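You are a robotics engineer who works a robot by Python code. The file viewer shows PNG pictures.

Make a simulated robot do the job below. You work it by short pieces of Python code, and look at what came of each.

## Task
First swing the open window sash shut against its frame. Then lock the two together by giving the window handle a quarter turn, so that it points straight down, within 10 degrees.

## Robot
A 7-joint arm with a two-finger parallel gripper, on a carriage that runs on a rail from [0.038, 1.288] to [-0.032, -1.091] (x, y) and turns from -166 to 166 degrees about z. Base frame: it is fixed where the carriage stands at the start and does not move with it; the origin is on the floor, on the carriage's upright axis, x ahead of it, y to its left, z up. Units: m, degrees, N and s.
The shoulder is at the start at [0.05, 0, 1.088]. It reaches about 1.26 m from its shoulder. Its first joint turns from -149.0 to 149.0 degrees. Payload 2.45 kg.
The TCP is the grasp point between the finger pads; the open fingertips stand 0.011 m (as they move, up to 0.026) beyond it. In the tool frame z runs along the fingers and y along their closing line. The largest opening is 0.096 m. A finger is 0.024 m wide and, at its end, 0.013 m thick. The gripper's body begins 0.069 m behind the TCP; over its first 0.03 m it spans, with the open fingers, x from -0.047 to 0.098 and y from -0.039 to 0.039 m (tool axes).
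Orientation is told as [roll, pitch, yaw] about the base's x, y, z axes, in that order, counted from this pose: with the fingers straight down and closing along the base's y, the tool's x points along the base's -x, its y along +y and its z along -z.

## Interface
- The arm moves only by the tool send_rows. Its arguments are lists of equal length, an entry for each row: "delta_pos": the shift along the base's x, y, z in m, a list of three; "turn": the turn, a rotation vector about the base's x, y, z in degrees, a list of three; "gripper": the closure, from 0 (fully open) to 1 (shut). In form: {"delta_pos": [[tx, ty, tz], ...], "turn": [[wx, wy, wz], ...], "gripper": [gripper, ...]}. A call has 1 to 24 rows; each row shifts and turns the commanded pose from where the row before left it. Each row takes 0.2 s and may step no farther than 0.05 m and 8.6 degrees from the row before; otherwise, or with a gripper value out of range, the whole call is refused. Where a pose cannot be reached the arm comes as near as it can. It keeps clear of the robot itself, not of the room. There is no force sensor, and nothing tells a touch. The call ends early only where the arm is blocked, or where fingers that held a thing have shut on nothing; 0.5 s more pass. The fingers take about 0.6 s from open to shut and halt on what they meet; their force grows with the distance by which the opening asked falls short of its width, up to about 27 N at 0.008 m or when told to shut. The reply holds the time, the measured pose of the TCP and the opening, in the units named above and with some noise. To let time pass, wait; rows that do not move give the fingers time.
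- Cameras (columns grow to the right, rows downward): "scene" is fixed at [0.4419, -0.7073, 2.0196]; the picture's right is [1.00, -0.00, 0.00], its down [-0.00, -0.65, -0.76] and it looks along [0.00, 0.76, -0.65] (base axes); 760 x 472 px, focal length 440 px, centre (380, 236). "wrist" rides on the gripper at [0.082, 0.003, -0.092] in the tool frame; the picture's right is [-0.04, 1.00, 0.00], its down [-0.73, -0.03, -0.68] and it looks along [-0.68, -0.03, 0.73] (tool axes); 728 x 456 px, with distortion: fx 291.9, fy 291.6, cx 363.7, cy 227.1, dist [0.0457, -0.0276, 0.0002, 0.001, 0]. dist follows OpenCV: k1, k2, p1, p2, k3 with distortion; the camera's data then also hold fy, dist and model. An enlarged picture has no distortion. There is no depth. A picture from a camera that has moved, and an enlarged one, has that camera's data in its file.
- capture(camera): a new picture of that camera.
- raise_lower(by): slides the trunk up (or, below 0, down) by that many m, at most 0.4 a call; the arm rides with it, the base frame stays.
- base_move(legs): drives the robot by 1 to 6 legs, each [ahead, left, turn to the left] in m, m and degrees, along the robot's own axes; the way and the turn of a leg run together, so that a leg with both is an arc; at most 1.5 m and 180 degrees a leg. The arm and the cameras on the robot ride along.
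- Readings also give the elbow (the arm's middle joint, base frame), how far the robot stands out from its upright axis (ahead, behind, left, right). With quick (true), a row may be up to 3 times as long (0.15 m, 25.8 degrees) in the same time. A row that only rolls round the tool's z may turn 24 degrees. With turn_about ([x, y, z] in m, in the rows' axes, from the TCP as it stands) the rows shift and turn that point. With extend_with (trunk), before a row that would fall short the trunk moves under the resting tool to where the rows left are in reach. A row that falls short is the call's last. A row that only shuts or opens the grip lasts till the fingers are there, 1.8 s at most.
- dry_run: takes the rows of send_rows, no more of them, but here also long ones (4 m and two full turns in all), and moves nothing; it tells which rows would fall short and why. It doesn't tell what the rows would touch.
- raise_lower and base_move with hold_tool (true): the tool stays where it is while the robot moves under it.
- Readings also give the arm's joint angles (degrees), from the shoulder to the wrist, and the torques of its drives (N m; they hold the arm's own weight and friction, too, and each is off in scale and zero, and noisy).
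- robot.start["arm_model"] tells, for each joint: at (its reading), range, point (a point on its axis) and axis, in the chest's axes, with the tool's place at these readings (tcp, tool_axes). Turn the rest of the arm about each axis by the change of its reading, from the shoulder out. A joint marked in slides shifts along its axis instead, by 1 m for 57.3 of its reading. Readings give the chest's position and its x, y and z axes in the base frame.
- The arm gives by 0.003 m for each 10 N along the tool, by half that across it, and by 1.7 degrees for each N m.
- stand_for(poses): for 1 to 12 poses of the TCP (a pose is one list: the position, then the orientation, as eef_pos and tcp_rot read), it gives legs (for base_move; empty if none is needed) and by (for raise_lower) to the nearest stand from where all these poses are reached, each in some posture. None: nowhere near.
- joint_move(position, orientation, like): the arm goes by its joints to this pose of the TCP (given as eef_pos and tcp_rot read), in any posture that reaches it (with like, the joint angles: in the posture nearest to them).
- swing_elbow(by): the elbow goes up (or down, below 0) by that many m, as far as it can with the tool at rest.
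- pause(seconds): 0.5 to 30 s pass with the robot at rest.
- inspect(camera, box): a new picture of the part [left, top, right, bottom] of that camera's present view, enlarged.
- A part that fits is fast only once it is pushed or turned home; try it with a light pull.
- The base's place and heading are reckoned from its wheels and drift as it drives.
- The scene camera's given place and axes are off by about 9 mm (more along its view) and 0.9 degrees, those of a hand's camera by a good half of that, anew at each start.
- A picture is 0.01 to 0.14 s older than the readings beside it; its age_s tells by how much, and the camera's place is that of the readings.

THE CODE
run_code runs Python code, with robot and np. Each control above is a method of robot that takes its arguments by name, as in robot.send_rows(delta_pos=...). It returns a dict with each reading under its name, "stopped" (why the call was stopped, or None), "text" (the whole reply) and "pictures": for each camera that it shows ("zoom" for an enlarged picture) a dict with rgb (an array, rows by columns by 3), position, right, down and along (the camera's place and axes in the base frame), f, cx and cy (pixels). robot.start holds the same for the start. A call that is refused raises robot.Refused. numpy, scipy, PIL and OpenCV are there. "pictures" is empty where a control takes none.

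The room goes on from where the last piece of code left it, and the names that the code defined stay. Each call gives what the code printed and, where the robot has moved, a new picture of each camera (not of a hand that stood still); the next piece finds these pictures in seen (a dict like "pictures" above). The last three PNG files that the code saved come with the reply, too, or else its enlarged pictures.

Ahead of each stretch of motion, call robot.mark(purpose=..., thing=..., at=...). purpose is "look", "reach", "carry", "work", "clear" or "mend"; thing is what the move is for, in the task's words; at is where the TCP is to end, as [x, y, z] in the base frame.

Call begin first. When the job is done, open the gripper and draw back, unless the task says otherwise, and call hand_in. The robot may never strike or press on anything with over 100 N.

Request:
begin()

```text
The code runs in /workdir/runs/start0.
t: 0.0
eef_pos: [0.5662, -0.2804, 1.1493]
tcp_rot: [-0.2, -0.2, 0.0]
width: 0.0959
joint angles: [28.5, 115.4, 5.4, 5.4, 0.0, -115.2, -28.5]
joint torques: [2.12, 18.9, 16.36, 12.18, 0.09, 0.35, -0.2]
elbow: [0.4853, -0.2375, 1.3245]
trunk travel left (down, up): [-0.593, 0.117]
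robot x, y, heading: [0.0003, -0.0032, -0.1]
stands out: [0.616, 0.267, 1.501, 1.305]
chest position: [-0.0001, 0.0008, 1.0881]
chest axes: [[1.0, 0.0, 0.0], [0.0, 1.0, 0.0], [0.0, 0.0, 1.0]]
at 0 s; pictures: scene, wrist
```

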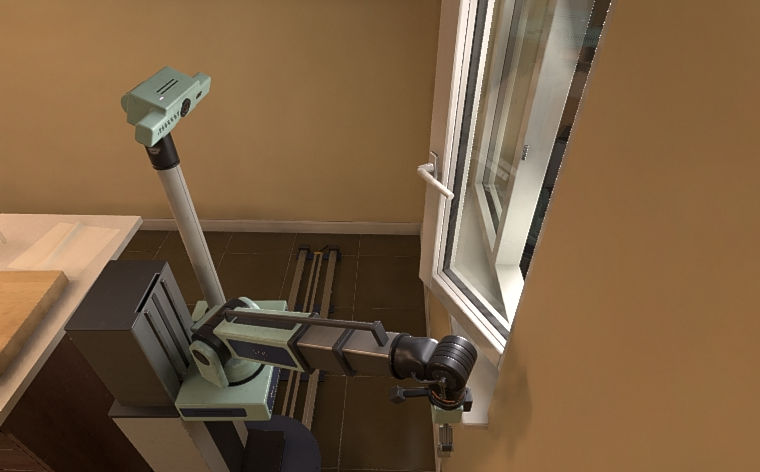

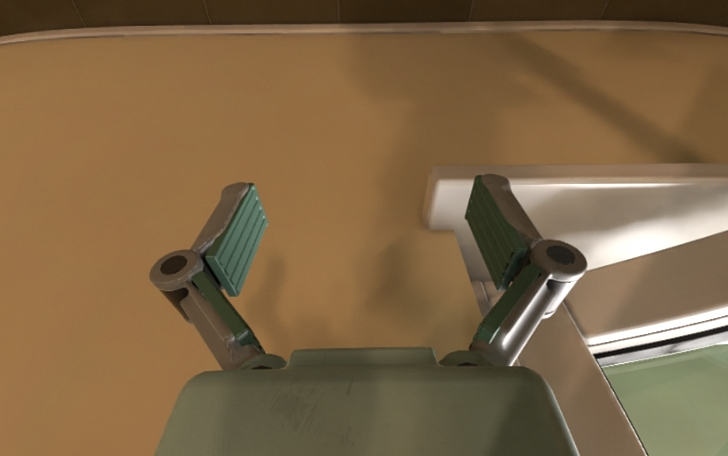

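```python
import json
s=robot.start
for k,v in s.items():
    if k not in('pictures',): print(k, v)
for c,p in s['pictures'].items():
    print(c,{k:(v if k!='rgb' else v.shape) for k,v in p.items()})
from PIL import Image
z1=robot.inspect(camera='scene',box=[390,120,490,220])
z2=robot.inspect(camera='scene',box=[380,220,580,460])
z3=robot.inspect(camera='scene',box=[400,0,640,240])
for i,z in enumerate([z1,z2,z3]):
    p=z['pictures']['zoom']; print({k:(v if k!='rgb' else v.shape) for k,v in p.items()})
    Image.fromarray(p['rgb']).save(f'z{i}.png')
```

```text
stopped None
text t: 0.0
eef_pos: [0.5662, -0.2804, 1.1493]
tcp_rot: [-0.2, -0.2, 0.0]
width: 0.0959
joint angles: [28.5, 115.4, 5.4, 5.4, 0.0, -115.2, -28.5]
joint torques: [2.12, 18.9, 16.36, 12.18, 0.09, 0.35, -0.2]
elbow: [0.4853, -0.2375, 1.3245]
trunk travel left (down, up): [-0.593, 0.117]
robot x, y, heading: [0.0003, -0.0032, -0.1]
stands out: [0.616, 0.267, 1.501, 1.305]
chest position: [-0.0001, 0.0008, 1.0881]
chest axes: [[1.0, 0.0, 0.0], [0.0, 1.0, 0.0], [0.0, 0.0, 1.0]]
t 0.0
eef_pos [0.5662, -0.2804, 1.1493]
tcp_rot [-0.2, -0.2, 0.0]
width 0.0959
joint angles [28.5, 115.4, 5.4, 5.4, 0.0, -115.2, -28.5]
joint torques [2.12, 18.9, 16.36, 12.18, 0.09, 0.35, -0.2]
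elbow [0.4853, -0.2375, 1.3245]
trunk travel left (down, up) [-0.593, 0.117]
robot x, y, heading [0.0003, -0.0032, -0.1]
stands out [0.616, 0.267, 1.501, 1.305]
chest position [-0.0001, 0.0008, 1.0881]
chest axes [[1.0, 0.0, 0.0], [0.0, 1.0, 0.0], [0.0, 0.0, 1.0]]
arm_model {'at': [28.47, 115.36, 5.43, 5.43, -0.01, -115.16, -28.47], 'range': [[-147.0, 147.0], [38.0, 138.0], [0.0, 17.0], [0.0, 17.0], [-164.0, 164.0], [-115.0, 115.0], [-172.0, 172.0]], 'point': [[0.05, 0.0, -0.13], [0.05, 0.0, 0.0], [0.3954, -0.1873, 0.1862], [0.4866, -0.2368, 0.2354], [0.4866, -0.2368, 0.2354], [0.5661, -0.2799, 0.2782], [0.5662, -0.28, 0.2132]], 'axis': [[0.0, 0.0, -1.0], [-0.4767, -0.879, 0.0], [0.7944, -0.4308, 0.4283], [0.7944, -0.4308, 0.4283], [0.7944, -0.4308, 0.4283], [-0.4768, -0.879, 0.0001], [0.0029, -0.0017, -1.0]], 'slides': [False, False, True, True, False, False, False], 'tcp': [0.5667, -0.2802, 0.0616], 'tool_axes': [[-1.0, 0.0001, -0.0029], [0.0001, 1.0, -0.0017], [0.0029, -0.0017, -1.0]]}
scene {'position': array([ 0.4419, -0.7073,  2.0196]), 'right': array([ 1.    , -0.0032,  0.    ]), 'down': array([-0.0021, -0.6472, -0.7623]), 'along': array([ 0.0025,  0.7623, -0.6472]), 'f': 440.3, 'cx': 380.0, 'cy': 236.0, 'age_s': 0.076, 'rgb': (472, 760, 3)}
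wrist {'position': array([ 0.4854, -0.2775,  1.2421]), 'right': array([ 0.0402,  0.9992, -0.0012]), 'down': array([ 0.7316, -0.0286,  0.6811]), 'along': array([ 0.6805, -0.0283, -0.7322]), 'f': 291.9, 'cx': 363.7, 'cy': 227.1, 'fy': 291.6, 'dist': array([ 0.0457, -0.0276,  0.0002,  0.001 ,  0.    ]), 'model': 'radial', 'age_s': 0.041, 'rgb': (456, 728, 3)}
{'position': array([ 0.4419, -0.7073,  2.0196]), 'right': array([ 1.    , -0.0032,  0.    ]), 'down': array([-0.0021, -0.6472, -0.7623]), 'along': array([ 0.0025,  0.7623, -0.6472]), 'f': 2078.4, 'cx': 96.8, 'cy': 547.5, 'age_s': 0.076, 'rgb': (472, 760, 3)}
{'position': array([ 0.4419, -0.7073,  2.0196]), 'right': array([ 1.    , -0.0032,  0.    ]), 'down': array([-0.0021, -0.6472, -0.7623]), 'along': array([ 0.0025,  0.7623, -0.6472]), 'f': 866.0, 'cx': 183.3, 'cy': 31.5, 'age_s': 0.076, 'rgb': (472, 760, 3)}
{'position': array([ 0.4419, -0.7073,  2.0196]), 'right': array([ 1.    , -0.0032,  0.    ]), 'down': array([-0.0021, -0.6472, -0.7623]), 'along': array([ 0.0025,  0.7623, -0.6472]), 'f': 866.0, 'cx': 104.7, 'cy': 464.1, 'age_s': 0.076, 'rgb': (472, 760, 3)}
at 0 s; pictures: z0.png, z1.png, z2.png
```

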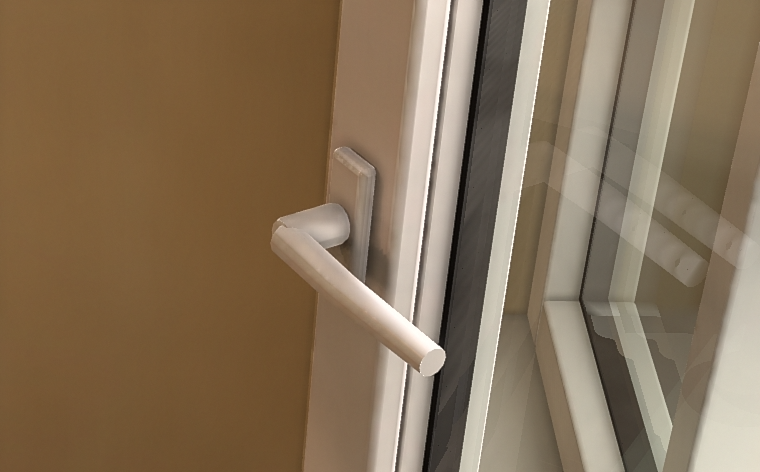

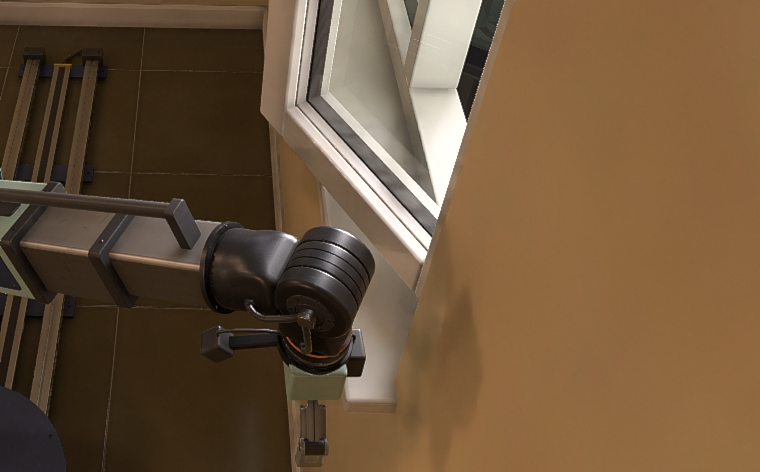

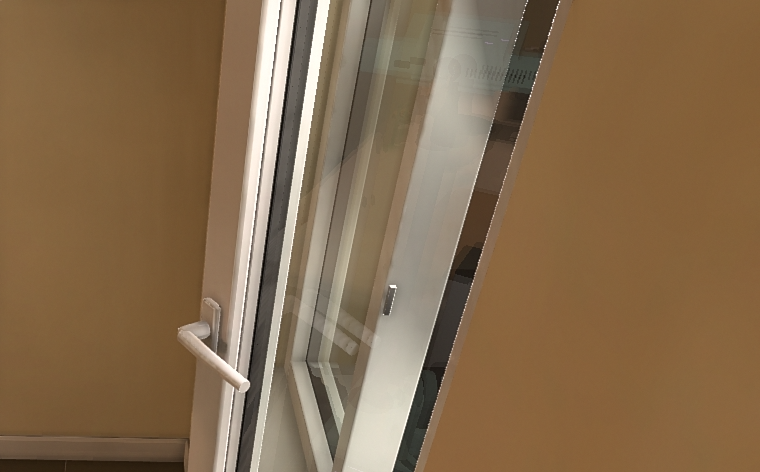

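```python
import cv2
Z={}
def zoom(cam,box,name):
    p=robot.inspect(camera=cam,box=box)['pictures']['zoom']; Z[name]=p
    Image.fromarray(p['rgb']).save(name+'.png'); return p
def ray(p,u,v):
    if 'dist' in p and p.get('dist') is not None:
        K=np.array([[p['f'],0,p['cx']],[0,p.get('fy',p['f']),p['cy']],[0,0,1.]])
        x,y=cv2.undistortPoints(np.array([[[u,v]]],float),K,np.array(p['dist'],float))[0,0]
    else:
        x=(u-p['cx'])/p['f']; y=(v-p['cy'])/p.get('fy',p['f'])
    d=np.array(p['along'])+x*np.array(p['right'])+y*np.array(p['down'])
    return np.array(p['position'],float),d/np.linalg.norm(d)
def proj(p,X):
    d=np.array(X)-p['position']; x,y,z=d@p['right'],d@p['down'],d@p['along']
    if p.get('dist') is not None:
        K=np.array([[p['f'],0,p['cx']],[0,p.get('fy',p['f']),p['cy']],[0,0,1.]])
        return cv2.projectPoints(np.array([[x,y,z]],float),np.zeros(3),np.zeros(3),K,np.array(p['dist'],float))[0].ravel()
    return np.array([p['cx']+p['f']*x/z,p['cy']+p['f']*y/z])
def tri(*rays):
    A=np.zeros((3,3));b=np.zeros(3)
    for o,d in rays:
        M=np.eye(3)-np.outer(d,d);A+=M;b+=M@o
    X=np.linalg.solve(A,b)
    return X,[np.linalg.norm(np.cross(X-o,d)) for o,d in rays]
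def onplane(r,n,c):
    o,d=r;n=np.array(n,float);return o+d*(c-n@o)/(n@d)
np.set_printoptions(precision=4,suppress=True)
zoom('wrist',[400,130,728,456],'w0')
zoom('scene',[440,320,540,440],'s0')
zoom('scene',[400,240,530,340],'s1')
print({k:v for k,v in Z['w0'].items() if k!='rgb'})
```

```text
{'position': array([ 0.4854, -0.2775,  1.2421]), 'right': array([ 0.0402,  0.9992, -0.0012]), 'down': array([ 0.7316, -0.0286,  0.6811]), 'along': array([ 0.6805, -0.0283, -0.7322]), 'f': 393.3, 'cx': 196.1, 'cy': 130.7, 'age_s': 0.041}
at 0 s; pictures: w0.png, s0.png, s1.png
```

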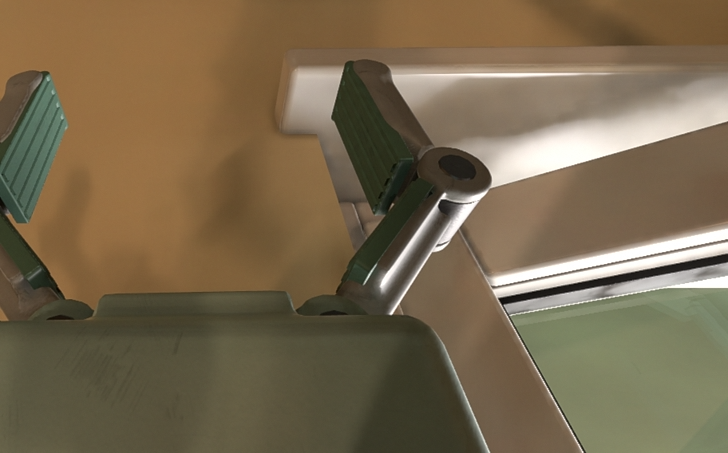

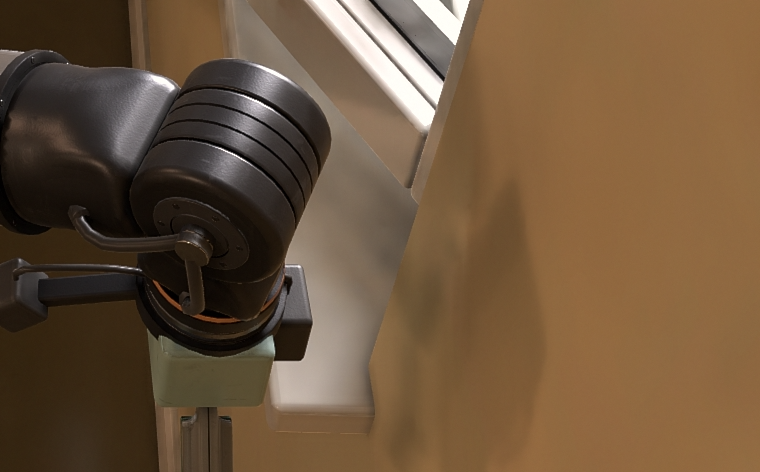

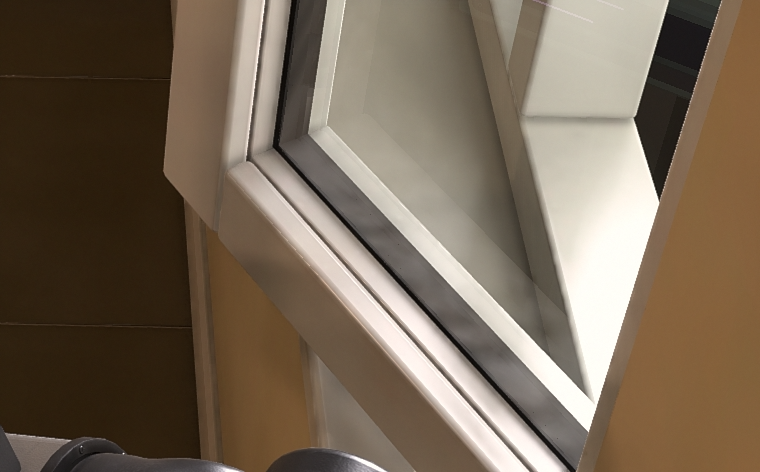

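```python
w0,s0,s1=Z['w0'],Z['s0'],Z['s1']
Z['h']=z1['pictures']['zoom']; Z['b']=z2['pictures']['zoom']; Z['t']=z3['pictures']['zoom']
for n,a,b in [('sill wall',(283,133),(374,413)),('recess',(318,134),(370,362)),('sill front',(293,68),(272,412)),('sash inner',(494,283),(423,132)),('sash low',(448,201),(409,188))]:
    print(n,tri(ray(w0,*a),ray(s0,*b)))
W=s['pictures']['wrist'];S=s['pictures']['scene']
for uv in [(100,25),(340,22),(600,20)]:
    print('floor/wall',onplane(ray(W,*uv),[0,0,1],0))
for uv in [(185,200),(200,465)]:
    print('floor/wall s',onplane(ray(s1,*uv),[0,0,1],0))
print(onplane(ray(s0,159,465),[0,0,1],0))
```

```text
sill wall (array([ 0.6935, -0.2174,  1.026 ]), [np.float64(0.00315947999674536), np.float64(0.003159479996745438)])
recess (array([ 0.6968, -0.1883,  1.0258]), [np.float64(0.0052964093653495945), np.float64(0.005296409365349506)])
sill front (array([ 0.6326, -0.2184,  1.0297]), [np.float64(0.0032035471384408674), np.float64(0.0032035471384406476)])
sash inner (array([ 0.7334, -0.0939,  1.1261]), [np.float64(0.004284088128346597), np.float64(0.0042840881283465046)])
sash low (array([ 0.7369, -0.0902,  1.0597]), [np.float64(0.004809335222717954), np.float64(0.004809335222717938)])
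floor/wall [ 0.6337 -1.2131  0.    ]
floor/wall [ 0.6611 -0.3692  0.    ]
floor/wall [0.6928 0.5295 0.    ]
floor/wall s [0.7236 1.2188 0.    ]
floor/wall s [0.7075 0.7897 0.    ]
[0.6925 0.2338 0.    ]
at 0 s; pictures: none, as the robot has not moved
```

```python
for zb in [1.05,1.06,1.07]:
    A=onplane(ray(s0,409,188),[0,0,1],zb); B=onplane(ray(s1,164,174),[0,0,1],zb); C=onplane(ray(s1,217,232),[0,0,1],zb)
    u=(B-A)/np.linalg.norm(B-A); n=np.array([-u[1],u[0],0])
    print(zb,A,B,C,'ang',np.degrees(np.arctan2(-u[0],u[1])),n)
    h=Z['h']
    print(' plate top',onplane(ray(h,355,158),n,n@A+0.01),' neck base',onplane(ray(h,337,224),n,n@A+0.01))
    nb=onplane(ray(h,337,224),n,n@A+0.01)
    for uv in [(286,236),(432,361)]:
        P=onplane(ray(h,*uv),[0,0,1],nb[2]); print('  ',P,'off',(P-A)@n,'along',(P-A)@u, (nb-A)@u)
    a=onplane(ray(w0,495,187),[0,0,1],zb);b=onplane(ray(w0,727,122),[0,0,1],zb);print(' wrist',a,b,np.degrees(np.arctan2(-(b-a)[0],(b-a)[1])))
a=onplane(ray(w0,420,66),[0,0,1],1.028);b=onplane(ray(w0,720,66),[0,0,1],1.028);print(a,b)
print('frame at sill',onplane(ray(w0,339,203),[0,0,1],1.028),onplane(ray(w0,318,134),[0,0,1],1.028))
zoom('wrist',[440,250,540,340],'w1')
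zoom('scene',[480,120,560,280],'s2')
zoom('scene',[405,145,465,205],'s3')
```

```text
1.05 [ 0.7392 -0.0784  1.05  ] [0.5654 0.2407 1.05  ] [0.5952 0.1896 1.05  ] ang 28.585056663809844 [-0.8781 -0.4785  0.    ]
 plate top [0.5733 0.2053 1.4985]  neck base [0.5684 0.2142 1.455 ]
   [0.5413 0.2028 1.455 ] off 0.03925152847649354 along 0.3416176483899929 0.3387594109619146
   [0.6019 0.0925 1.455 ] off 0.03886478660702802 along 0.21582395757347264 0.3387594109619146
 wrist [ 0.732  -0.0578  1.05  ] [0.6697 0.0614 1.05  ] 27.570803381938305
1.06 [ 0.7362 -0.0849  1.06  ] [0.5641 0.2309 1.06  ] [0.5936 0.1804 1.06  ] ang 28.58505666380986 [-0.8781 -0.4785  0.    ]
 plate top [0.5719 0.1957 1.5039]  neck base [0.567  0.2046 1.4609]
   [0.5403 0.1932 1.4609] off 0.038944376404087926 along 0.33795393960281483 0.3351257147448546
   [0.6002 0.0841 1.4609] off 0.03856169546999498 along 0.21348112994506444 0.3351257147448546
 wrist [ 0.7191 -0.0692  1.06  ] [0.6601 0.0437 1.06  ] 27.570803381938273
1.07 [ 0.7331 -0.0914  1.07  ] [0.5628 0.2211 1.07  ] [0.592  0.1711 1.07  ] ang 28.58505666380986 [-0.8781 -0.4785  0.    ]
 plate top [0.5705 0.1861 1.5094]  neck base [0.5657 0.1949 1.4668]
   [0.5392 0.1836 1.4668] off 0.038637224331682374 along 0.33429023081563697 0.3314920185277945
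   [0.5985 0.0757 1.4668] off 0.03825860433296207 along 0.21113830231665626 0.3314920185277945
 wrist [ 0.7063 -0.0807  1.07  ] [0.6505 0.0261 1.07  ] 27.570803381938298
[ 0.6331 -0.1393  1.028 ] [0.6407 0.0534 1.028 ]
frame at sill [ 0.7778 -0.1614  1.028 ] [ 0.6913 -0.1947  1.028 ]
at 0 s; pictures: w1.png, s2.png, s3.png
```

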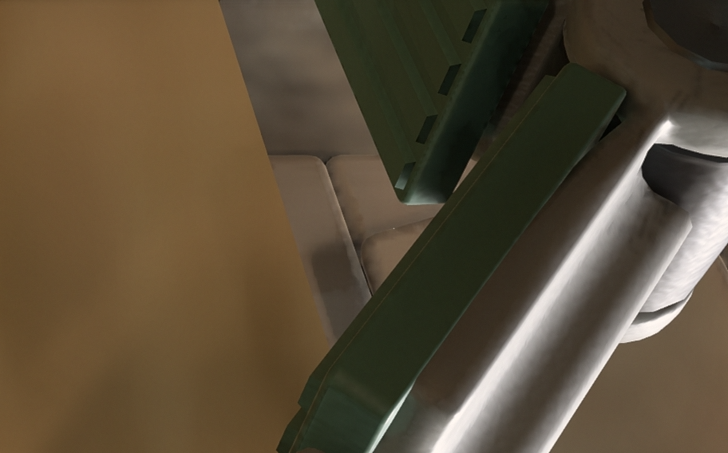

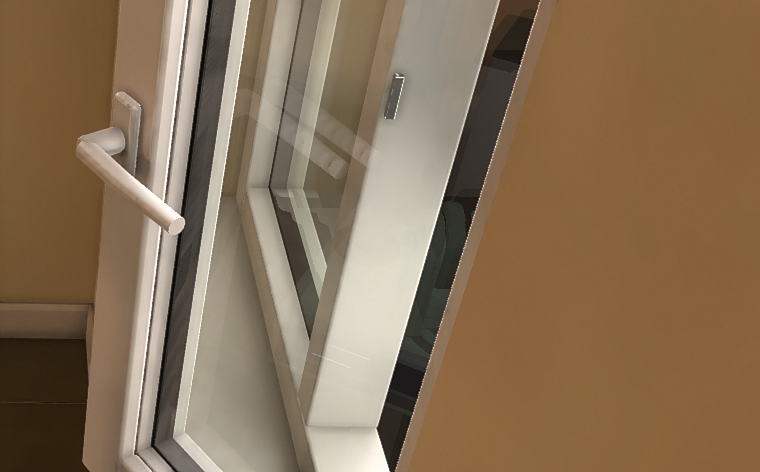

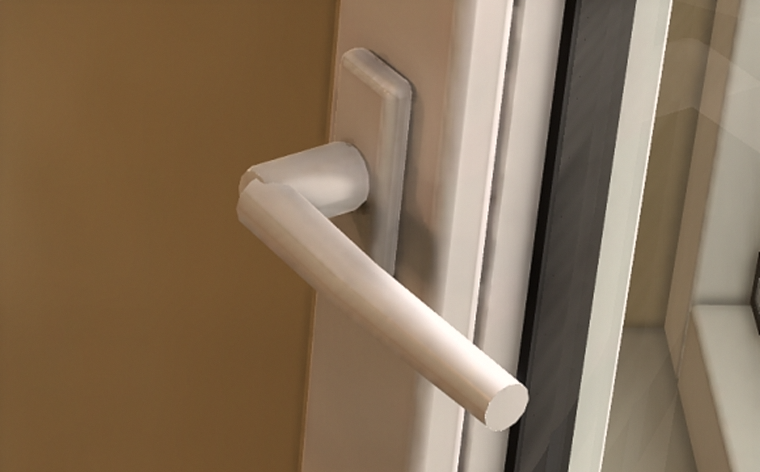

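```python
from scipy.spatial.transform import Rotation as Rot, Slerp
from scipy.optimize import least_squares
AM=s['arm_model']
R0=np.diag([-1.,1,-1])
def R_of(rpy): return Rot.from_euler('xyz',rpy,degrees=True).as_matrix()@R0
def rpy_of(R): return Rot.from_matrix(R@R0.T).as_euler('xyz',degrees=True)
def fk(q):
    p=np.array(AM['tcp']);R=np.array(AM['tool_axes']).T
    for i in range(6,-1,-1):
        a=np.array(AM['axis'][i]);a=a/np.linalg.norm(a);d=q[i]-AM['at'][i]
        if AM['slides'][i]: p=p+a*d/57.3
        else:
            M=Rot.from_rotvec(a*np.radians(d)).as_matrix();c=np.array(AM['point'][i]);p=c+M@(p-c);R=M@R
    return p,R
def ik(P,R,chest,q0):
    def ex(x): return np.array([x[0],x[1],x[2],x[2],x[3],x[4],x[5]])
    def f(x):
        p,r=fk(ex(x));return np.r_[(p+chest-P)*100,Rot.from_matrix(r@R.T).as_rotvec()*30]
    r=least_squares(f,np.array(q0)[[0,1,2,4,5,6]]);return ex(r.x)
def Rz(a): return Rot.from_euler('z',a,degrees=True).as_matrix()
def toolR(az,opt=1,roll=0):
    z=Rz(az)@[1,0,0];x=opt*(Rz(az)@[0,1,0]);R=np.c_[x,np.cross(z,x),z]
    return Rot.from_rotvec(z*np.radians(roll)).as_matrix()@R
H=np.array([0.765,-0.14,1.461]); piv=np.array([0.540,0.193,1.461]); az0=28.3; azc=-1.7
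G=piv-0.08*(Rz(az0)@[0,1,0])
print('counter',onplane(ray(S,141,217),[0,0,1],0.9),onplane(ray(S,0,418),[0,0,1],0.9))
for by in [-0.25,-0.32]:
  for opt in [1,-1]:
    chest=np.array([0.0294*by,by,1.088]);q=np.array(s['joint angles'])
    P0=np.array(s['eef_pos']);Rs=R_of(s['tcp_rot']);P1=G-0.10*(Rz(az0)@[1,0,0]);R1=toolR(az0,opt)
    sl=Slerp([0,1],Rot.from_matrix([Rs,R1]));print('base',by,'opt',opt)
    for t in np.linspace(0,1,11):
        q=ik(P0+(P1-P0)*t,sl(t).as_matrix(),chest,q)
        if round(t*10)%2==0:print('  t',round(t,1),q.round(1))
    q=ik(G,R1,chest,q);print('  grasp',q.round(1))
    M=Rz(azc-az0);G2=H+M@(G-H);pv2=H+M@(piv-H)
    q=ik(G2,toolR(azc,opt),chest,q);print('  shut',q.round(1),G2)
    for r in [45,90]:
        M=Rot.from_rotvec(Rz(azc)@[1,0,0]*np.radians(r)).as_matrix()
        q=ik(pv2+M@(G2-pv2),toolR(azc,opt,r),chest,q);print('  turn',q.round(1))
```

```text
counter [-0.5427  0.7361  0.9   ] [-0.5603 -0.1284  0.9   ]
base -0.25 opt 1
  t 0.0 [   3.2  118.     3.8    3.8   -0.2 -117.7   -3.3]
  t 0.2 [   1.8  125.1    3.2    3.2   16.7 -113.4   16.1]
  t 0.4 [  -1.8  131.4    2.4    2.4   27.  -102.5   34.6]
  t 0.6 [ -9.9 136.4   1.5   1.5  27.1 -86.3  52.3]
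  t 0.8 [-23.7 139.1   1.    1.   13.5 -66.8  72.3]
  t 1.0 [-41.  137.7   1.3   1.3 -16.9 -48.9 101.3]
  grasp [-38.1 130.4   3.3   3.3 -14.9 -41.4 101.3]
  shut [-42.6 120.    8.2   8.2 -62.9 -51.7 140.4] [0.7343 0.1809 1.461 ]
  turn [-44.1 115.5   7.9   7.9 -67.3 -51.  191.3]
  turn [-47.3 112.6   8.7   8.7 -71.5 -52.7 241.1]
base -0.25 opt -1
  t 0.0 [   3.2  118.     3.8    3.8   -0.2 -117.7   -3.3]
  t 0.2 [  -9.1  126.4    2.5    2.5  -11.2 -107.9  -14.2]
  t 0.4 [-21.9 132.5   1.6   1.6 -21.8 -96.1 -25.1]
  t 0.6 [-32.8 135.9   1.    1.  -29.3 -81.8 -37.5]
  t 0.8 [-39.3 137.4   0.8   0.8 -29.5 -65.2 -53.8]
  t 1.0 [-40.9 137.7   1.3   1.3 -16.9 -48.9 -78.7]
  grasp [-38.1 130.5   3.3   3.3 -14.9 -41.4 -78.7]
  shut [-42.6 120.    8.2   8.2 -62.9 -51.7 -39.6] [0.7343 0.1809 1.461 ]
  turn [-44.1 115.5   7.8   7.8 -67.2 -51.   11.3]
  turn [-47.3 112.6   8.7   8.7 -71.5 -52.7  61.1]
base -0.32 opt 1
  t 0.0 [  -4.4  117.8    3.9    3.9   -0.2 -117.6    4.3]
  t 0.2 [  -6.7  124.8    3.3    3.3   14.5 -111.2   23.3]
  t 0.4 [-11.5 130.7   2.6   2.6  21.8 -98.9  41. ]
  t 0.6 [-20.4 134.8   1.9   1.9  18.9 -82.   58.5]
  t 0.8 [-33.9 136.1   1.7   1.7   3.  -62.9  79.3]
  t 1.0 [-48.5 133.7   2.3   2.3 -28.1 -47.3 109.9]
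  grasp [-44.5 127.5   4.4   4.4 -25.4 -40.4 109.9]
  shut [-46.8 118.2   9.5   9.5 -67.3 -54.2 144.4] [0.7343 0.1809 1.461 ]
  turn [-48.  113.9   9.2   9.2 -71.1 -53.8 194.9]
  turn [-50.8 111.1  10.1  10.1 -74.5 -55.4 244. ]
base -0.32 opt -1
  t 0.0 [  -4.4  117.8    3.9    3.9   -0.2 -117.6    4.3]
  t 0.2 [ -17.7  125.3    3.     3.   -13.9 -108.3   -6.8]
  t 0.4 [-30.8 130.1   2.3   2.3 -26.9 -96.7 -18. ]
  t 0.6 [-41.3 132.5   1.9   1.9 -36.2 -82.2 -30.5]
  t 0.8 [-47.3 133.4   1.8   1.8 -38.3 -65.  -46.2]
  t 1.0 [-48.5 133.7   2.3   2.3 -28.1 -47.3 -70.1]
  grasp [-44.4 127.6   4.4   4.4 -25.4 -40.4 -70.1]
  shut [-46.8 118.2   9.5   9.5 -67.3 -54.2 -35.6] [0.7343 0.1809 1.461 ]
  turn [-48.  113.9   9.2   9.2 -71.  -53.7  14.8]
  turn [-50.8 111.1  10.1  10.1 -74.5 -55.4  64. ]
at 0 s; pictures: none, as the robot has not moved
```

```python
def rows_from(poses,P,R):
    dp=[];tn=[]
    for p,r in poses:
        dp.append((p-P).tolist());tn.append(np.degrees(Rot.from_matrix(r@R.T).as_rotvec()).tolist());P,R=p,r
    return dp,tn
n0=Rz(az0)@[1,0,0];u0=Rz(az0)@[0,1,0]
P0=np.array(s['eef_pos']);Rs=R_of(s['tcp_rot']);P1=G-0.10*n0;R1=toolR(az0,-1)
sl=Slerp([0,1],Rot.from_matrix([Rs,R1]))
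def path(t): return P0+(P1-P0)*t, sl(t).as_matrix()
def segd(X,a,b):
    t=np.clip((X-a)@(b-a)/((b-a)@(b-a)),0,1);return np.linalg.norm(X-a-t*(b-a))
q=np.array(s['joint angles'])
for t in np.linspace(0,1,11):
    p,r=path(t);pts={'f1':[0,.06,.011],'f2':[0,-.06,.011],'cam':[.1,0,-.09],'wr':[0,0,-.217]}
    q=ik(p,r,np.array([0,0,1.088]),q)
    print(round(t,1),p,{k:(round(float((H-(p+r@v))@n0),3),round(float(segd(p+r@v,piv,piv-.125*u0)),3),round(float((p+r@v)[0]),3)) for k,v in pts.items()},q.round(0))
M=Rz(azc-az0);G2=H+M@(G-H);pv2=H+M@(piv-H);G3=pv2-[0,0,.08]
ps=[(P1,R1),(G,R1),(G2,toolR(azc,-1)),(G3,toolR(azc,-1,90)),(G3-[.12,0,0],toolR(azc,-1,90))]
print(robot.stand_for(poses=[list(p)+list(rpy_of(r)) for p,r in ps])['text'])
dp,tn=rows_from([path(t) for t in np.linspace(0,.5,10)[1:]],P0,Rs)
print(robot.dry_run(delta_pos=dp,turn=tn,gripper=[0]*len(dp))['text'])
```

```text
0.0 [ 0.5662 -0.2804  1.1493] {'f1': (0.213, 0.444, 0.566), 'f2': (0.27, 0.533, 0.566), 'cam': (0.33, 0.446, 0.466), 'wr': (0.242, 0.376, 0.565)} [  28.  115.    5.    5.   -0. -115.  -29.]
0.1 [ 0.5586 -0.2448  1.1805] {'f1': (0.21, 0.405, 0.552), 'f2': (0.25, 0.482, 0.569), 'cam': (0.335, 0.424, 0.446), 'wr': (0.255, 0.326, 0.523)} [  26.  120.    4.    4.   -0. -110.  -35.]
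0.2 [ 0.5509 -0.2093  1.2116] {'f1': (0.207, 0.367, 0.538), 'f2': (0.231, 0.428, 0.571), 'cam': (0.337, 0.405, 0.431), 'wr': (0.271, 0.293, 0.479)} [  23.  125.    3.    3.    0. -104.  -41.]
0.3 [ 0.5433 -0.1737  1.2428] {'f1': (0.202, 0.332, 0.527), 'f2': (0.212, 0.373, 0.571), 'cam': (0.337, 0.386, 0.42), 'wr': (0.29, 0.279, 0.436)} [ 20. 130.   2.   2.   1. -98. -47.]
0.4 [ 0.5357 -0.1382  1.274 ] {'f1': (0.196, 0.298, 0.517), 'f2': (0.195, 0.316, 0.568), 'cam': (0.333, 0.367, 0.414), 'wr': (0.31, 0.28, 0.396)} [ 17. 134.   1.   1.   3. -93. -53.]
0.5 [ 0.528  -0.1026  1.3052] {'f1': (0.189, 0.265, 0.51), 'f2': (0.178, 0.259, 0.563), 'cam': (0.325, 0.346, 0.413), 'wr': (0.329, 0.291, 0.361)} [ 15. 138.   1.   1.   6. -87. -60.]
0.6 [ 0.5204 -0.0671  1.3363] {'f1': (0.181, 0.233, 0.505), 'f2': (0.164, 0.204, 0.555), 'cam': (0.313, 0.322, 0.416), 'wr': (0.345, 0.305, 0.332)} [ 13. 141.  -0.  -0.  10. -81. -68.]
0.7 [ 0.5128 -0.0315  1.3675] {'f1': (0.17, 0.201, 0.501), 'f2': (0.152, 0.153, 0.545), 'cam': (0.297, 0.294, 0.423), 'wr': (0.357, 0.317, 0.311)} [ 11. 143.  -0.  -0.  15. -76. -77.]
0.8 [0.5051 0.004  1.3987] {'f1': (0.158, 0.169, 0.499), 'f2': (0.142, 0.113, 0.532), 'cam': (0.278, 0.263, 0.433), 'wr': (0.363, 0.323, 0.298)} [  9. 145.  -1.  -1.  22. -70. -87.]
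0.9 [0.4975 0.0396 1.4298] {'f1': (0.144, 0.138, 0.499), 'f2': (0.135, 0.098, 0.517), 'cam': (0.255, 0.23, 0.445), 'wr': (0.364, 0.324, 0.294)} [  8. 146.  -1.  -1.  30. -66. -98.]
1.0 [0.4899 0.0752 1.461 ] {'f1': (0.129, 0.107, 0.5), 'f2': (0.129, 0.107, 0.5), 'cam': (0.23, 0.198, 0.458), 'wr': (0.357, 0.317, 0.299)} [   6.  146.   -0.   -0.   40.  -63. -111.]
solution.py:74: UserWarning: Gimbal lock detected. Setting third angle to zero since it is not possible to uniquely determine all angles.
legs: [[-0.0074, -0.2492, 0.0]]
by: 0.0
every row is in reach
at 0 s; pictures: scene, wrist
```

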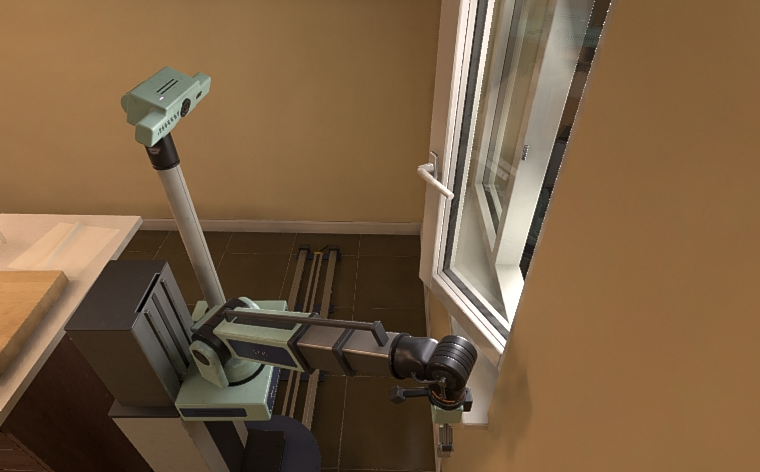

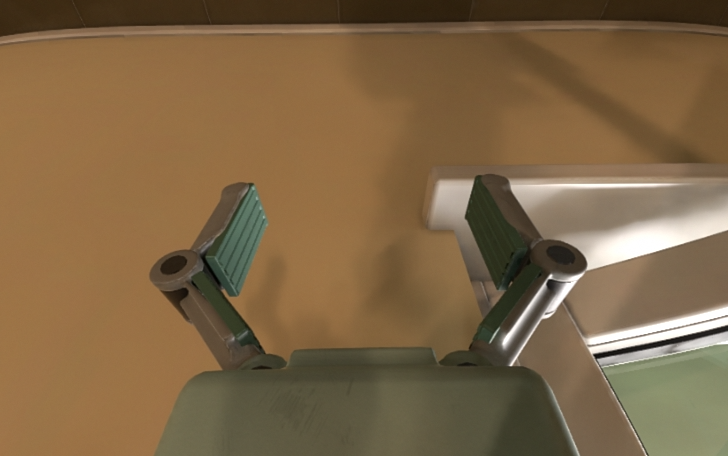

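```python
def show(r):
    print({k:r.get(k) for k in ['stopped','t','eef_pos','tcp_rot','width','joint angles','joint torques','robot x, y, heading','chest position']})
robot.mark(purpose='reach',thing='window handle',at=P1.tolist())
dp,tn=rows_from([path(t) for t in np.linspace(0,.4,8)[1:]],P0,Rs)
r=robot.send_rows(delta_pos=dp,turn=tn,gripper=[0]*len(dp));show(r)
V1=robot.capture(camera='wrist')['pictures']['wrist']
if r['stopped'] is None:
    r=robot.base_move(legs=[[-0.0085,-0.29,0]],hold_tool=True);print(r['text'])
```

```text
{'stopped': None, 't': 2.0, 'eef_pos': [0.536, -0.1394, 1.2741], 'tcp_rot': [-33.8, -25.1, 45.1], 'width': 0.0959, 'joint angles': [17.3, 133.9, 1.3, 1.3, 3.2, -92.9, -53.4], 'joint torques': [2.15, 12.87, 26.7, 20.2, 0.23, 1.29, -0.34], 'robot x, y, heading': [0.0003, -0.0032, -0.1], 'chest position': [-0.0001, 0.0008, 1.0881]}
t: 8.4
eef_pos: [0.5368, -0.1383, 1.275]
tcp_rot: [-33.5, -25.2, 45.1]
width: 0.0959
joint angles: [-27.0, 131.2, 2.0, 2.0, -24.7, -96.5, -21.1]
joint torques: [1.66, 13.5, 25.12, 19.23, -0.46, 1.19, -0.26]
elbow: [0.3345, -0.1434, 1.3715]
trunk travel left (down, up): [-0.593, 0.117]
robot x, y, heading: [-0.009, -0.2972, 0.1]
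stands out: [0.585, 0.267, 1.791, 1.015]
chest position: [-0.0075, -0.2885, 1.0884]
chest axes: [[1.0, 0.0, 0.0], [0.0, 1.0, -0.0002], [0.0, 0.0002, 1.0]]
at 8 s; pictures: scene, wrist
```

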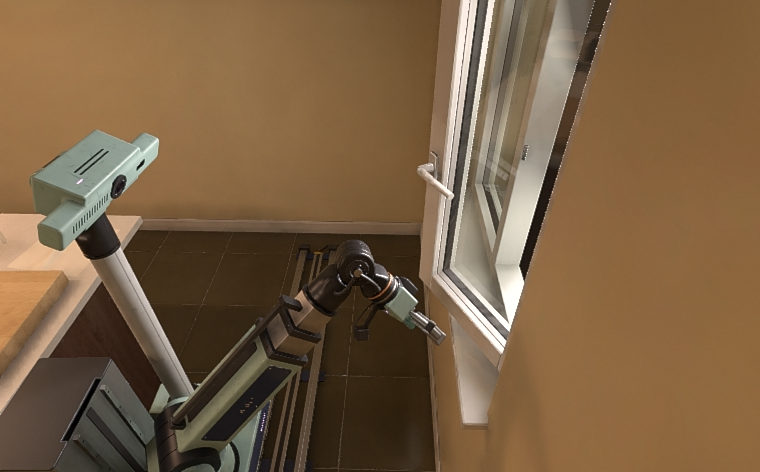

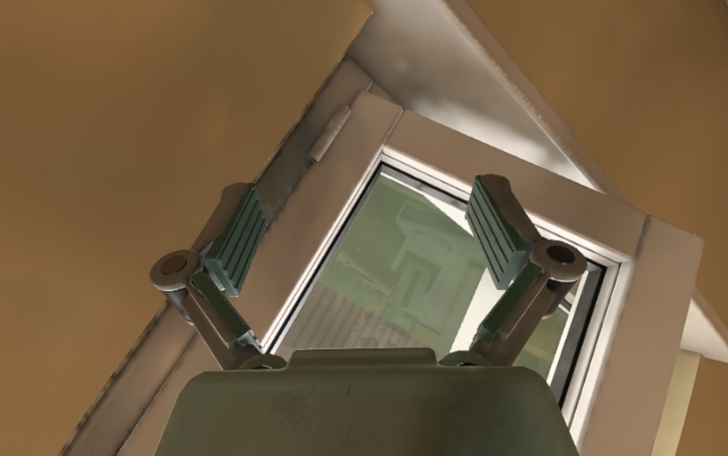

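```python
V2=seen['wrist']
zoom('wrist',[280,40,440,180],'w2')
zoom('wrist',[580,180,728,300],'w3')
zoom('scene',[410,260,530,440],'s4')
```

```text
at 8 s; pictures: w2.png, w3.png, s4.png
```

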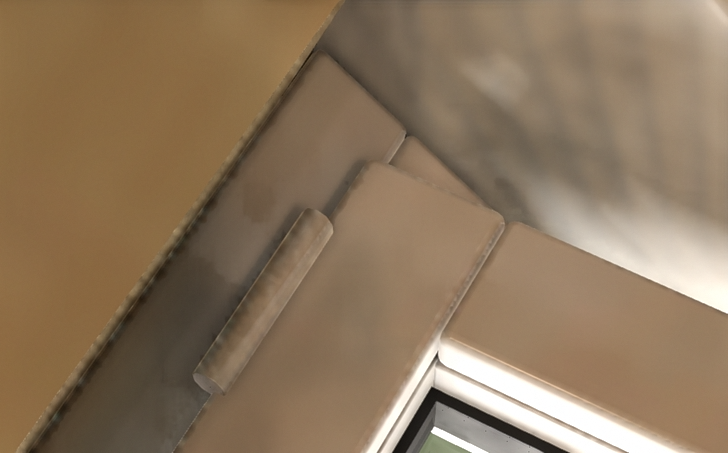

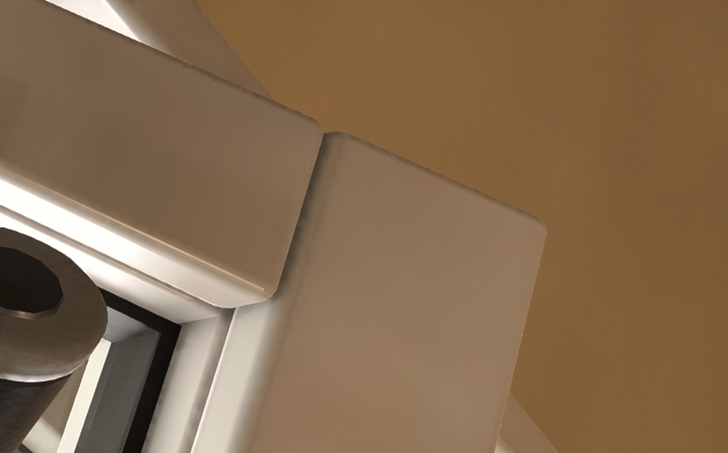

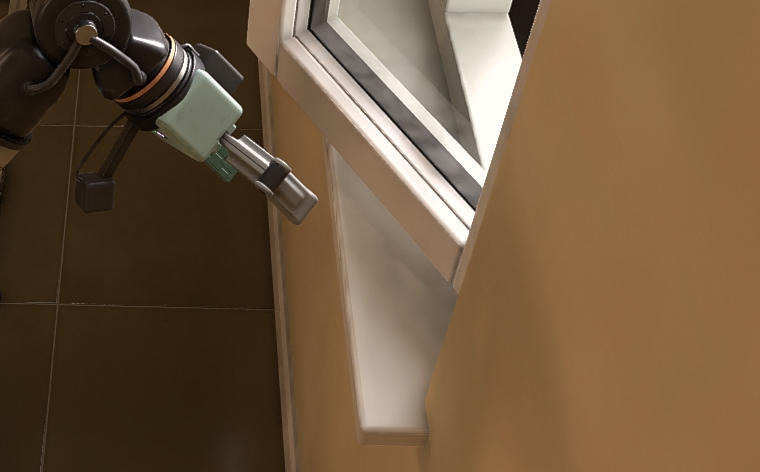

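```python
w1,w2,w3,s4=Z['w1'],Z['w2'],Z['w3'],Z['s4']
print('gasket corner ww',tri(ray(w0,499,299),ray(w2,434,387)))
print('inner ww',tri(ray(w0,491,279),ray(w2,441,339)))
print('inner ws',tri(ray(s0,421,130),ray(w2,441,339)))
print('low hinge-side ws',tri(ray(s0,409,188),ray(w2,507,221)))
print('low free-side ws',tri(ray(s1,217,232),ray(w3,326,126)))
print('free corner ws',tri(ray(s1,164,174),ray(w3,548,222)))
print('gasket free ws',tri(ray(s1,274,148),ray(w3,181,324)))
print('frame joint ww',tri(ray(w1,326,157),ray(w2,408,133)))
print('recess ww',tri(ray(w0,318,134),ray(V2,374,11)))
for zb in [1.055,1.06,1.065]:
    A=onplane(ray(w2,507,221),[0,0,1],zb);B=onplane(ray(w3,548,222),[0,0,1],zb);C=onplane(ray(w3,326,126),[0,0,1],zb);D=onplane(ray(w2,369,159),[0,0,1],zb)
    u=(B-A)/np.linalg.norm(B-A); n=np.array([-u[1],u[0],0])
    print(zb,D,A,C,B,np.degrees(np.arctan2(-u[0],u[1])))
    for off in [0,.005]: print('  hinge',onplane(ray(w2,317,222),n,n@A+off),onplane(ray(w2,208,383),n,n@A+off))
```

```text
gasket corner ww (array([ 0.7554, -0.0862,  1.1273]), [np.float64(0.0015506103408566131), np.float64(0.0015506103408565943)])
inner ww (array([ 0.7331, -0.0996,  1.1232]), [np.float64(0.0006763137197560292), np.float64(0.0006763137197560581)])
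inner ws (array([ 0.7282, -0.0971,  1.1306]), [np.float64(0.00526244267386685), np.float64(0.005262442673866996)])
low hinge-side ws (array([ 0.73  , -0.099 ,  1.0731]), [np.float64(0.00485555294907907), np.float64(0.004855552949079093)])
low free-side ws (array([0.5962, 0.1681, 1.0641]), [np.float64(0.007329169098720459), np.float64(0.007329169098720477)])
free corner ws (array([0.5679, 0.2254, 1.0598]), [np.float64(0.0058087192382849165), np.float64(0.005808719238285085)])
gasket free ws (array([0.6276, 0.1844, 1.1232]), [np.float64(0.0058365392487510215), np.float64(0.005836539248750944)])
frame joint ww (array([ 0.7835, -0.1462,  1.0262]), [np.float64(0.0017303908775927203), np.float64(0.0017303908775924484)])
recess ww (array([ 0.6968, -0.1932,  1.0266]), [np.float64(0.0029922919357485956), np.float64(0.002992291935748605)])
1.055 [ 0.7776 -0.1542  1.055 ] [ 0.7483 -0.098   1.055 ] [0.6038 0.1704 1.055 ] [0.5734 0.2259 1.055 ] 28.371132974792367
  hinge [ 0.7803 -0.1571  1.0912] [ 0.7803 -0.1572  1.1744]
  hinge [ 0.7747 -0.1574  1.0946] [ 0.7747 -0.1575  1.1765]
1.06 [ 0.7705 -0.1546  1.06  ] [ 0.7419 -0.0996  1.06  ] [0.6002 0.1636 1.06  ] [0.5704 0.2179 1.06  ] 28.371132974792367
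  hinge [ 0.7732 -0.1575  1.0955] [ 0.7732 -0.1575  1.1771]
  hinge [ 0.7677 -0.1578  1.0989] [ 0.7677 -0.1578  1.1791]
1.065 [ 0.7635 -0.155   1.065 ] [ 0.7355 -0.1011  1.065 ] [0.5967 0.1567 1.065 ] [0.5675 0.21   1.065 ] 28.371132974792367
  hinge [ 0.7661 -0.1579  1.0998] [ 0.7661 -0.1579  1.1797]
  hinge [ 0.7606 -0.1581  1.1032] [ 0.7606 -0.1582  1.1818]
at 8 s; pictures: none, as the robot has not moved
```

```python
Pc=np.array(r['eef_pos']);Rc=R_of(r['tcp_rot'])
az0=28.4;n0=Rz(az0)@[1,0,0];u0=Rz(az0)@[0,1,0]
piv=np.array([0.545,0.181,1.461]);G=piv-0.08*u0
P1=G-0.09*n0;R1=toolR(az0,-1)
sl=Slerp([0,1],Rot.from_matrix([Rc,R1]))
ts=np.linspace(0,1,12)[1:]
dp,tn=rows_from([(Pc+(P1-Pc)*t,sl(t).as_matrix()) for t in ts],Pc,Rc)
g=(0.35*ts).tolist()
d=robot.dry_run(delta_pos=dp,turn=tn,gripper=g);print(d['text'])
if 'every row is in reach' in d['text']:
    robot.mark(purpose='reach',thing='window handle',at=P1.tolist())
    r=robot.send_rows(delta_pos=dp,turn=tn,gripper=g);show(r);print(P1)
```

```text
every row is in reach
{'stopped': None, 't': 11.3, 'eef_pos': [0.5036, 0.0672, 1.4597], 'tcp_rot': [-90.1, 0.1, 118.4], 'width': 0.0626, 'joint angles': [-43.1, 135.0, 1.9, 1.9, -20.2, -46.8, -76.0], 'joint torques': [2.23, 13.04, 26.84, 20.89, -0.07, 1.91, -0.32], 'robot x, y, heading': [-0.009, -0.2972, 0.1], 'chest position': [-0.0075, -0.2887, 1.0884]}
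[0.5039 0.0678 1.461 ]
at 11 s; pictures: scene, wrist
```

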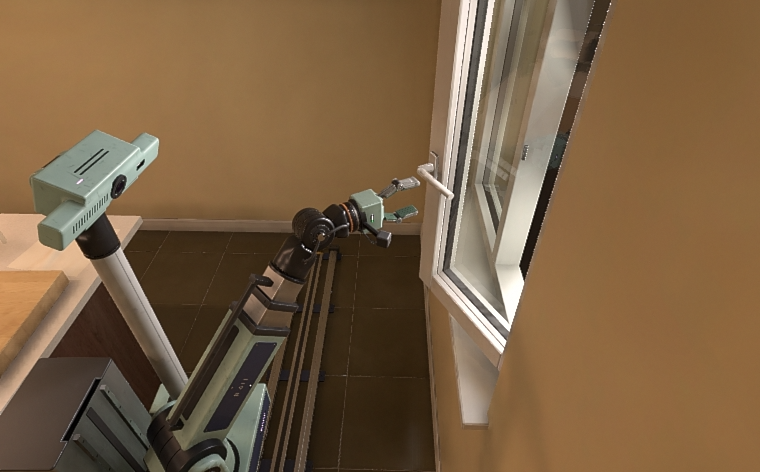

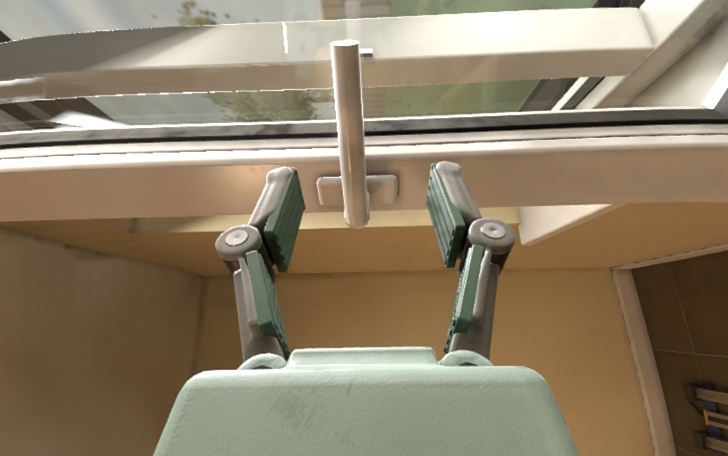

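```python
V3=seen['wrist']
zoom('wrist',[300,150,420,240],'w4')
zoom('wrist',[290,20,410,110],'w5')
zoom('scene',[370,145,470,230],'s5')
print(V3['position'],V3['right'],V3['down'],V3['along'])
```

```text
[ 0.4614 -0.0481  1.4557] [-0.0181  0.0326 -0.9993] [-0.9466  0.3213  0.0276] [0.322  0.9464 0.0251]
at 11 s; pictures: w4.png, w5.png, s5.png
```

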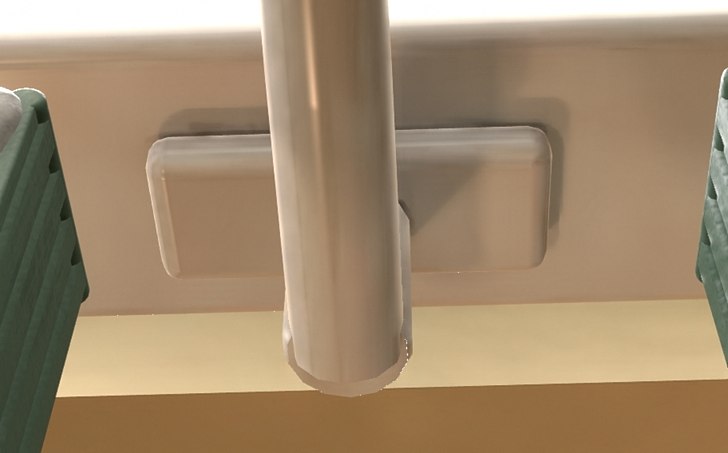

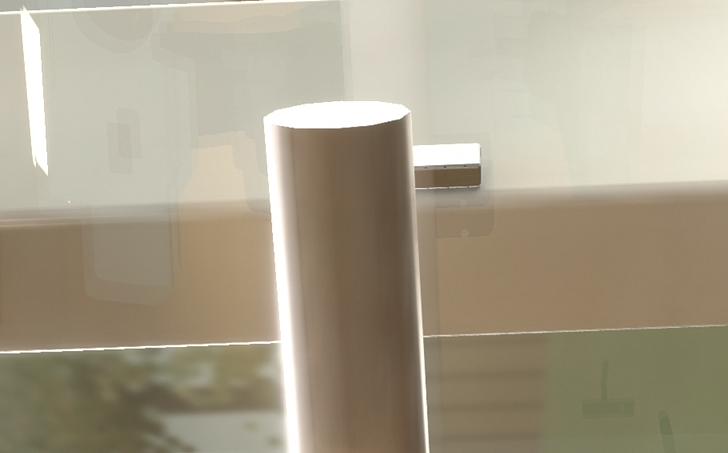

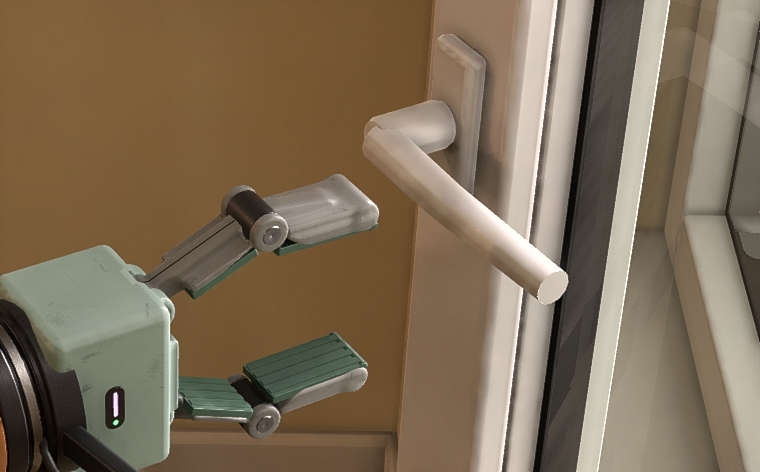

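```python
w4,w5,s5=Z['w4'],Z['w5'],Z['s5']
Pc=np.array(r['eef_pos']);Rc=R_of(r['tcp_rot'])
print('tip',tri(ray(w5,337,114),ray(s5,553,287)))
print('neck end',tri(ray(w4,347,357),ray(s5,374,136)))
for uv in [(333,333),(367,364),(244,366),(276,399)]:
    X=onplane(ray(s5,*uv),[0,0,1],Pc[2]-.0313);print(Rc.T@(X-Pc))
for uv in [(378,224),(282,253)]:
    X=onplane(ray(s5,*uv),[0,0,1],Pc[2]+.0313);print(Rc.T@(X-Pc))
zoom('wrist',[250,150,490,290],'w6')
zoom('scene',[380,172,425,225],'s6')
```

```text
tip (array([0.5992, 0.0673, 1.4689]), [np.float64(0.0032404693702531994), np.float64(0.0032404693702532445)])
neck end (array([0.5399, 0.1789, 1.4689]), [np.float64(0.004323723376017581), np.float64(0.0043237233760176534)])
[-0.0207  0.0313  0.025 ]
[0.0037 0.0314 0.026 ]
[-0.0187  0.0312 -0.018 ]
[ 0.0059  0.0313 -0.0177]
[-0.0015 -0.0312  0.0304]
[-0.0023 -0.0313 -0.0123]
at 11 s; pictures: w6.png, s6.png
```

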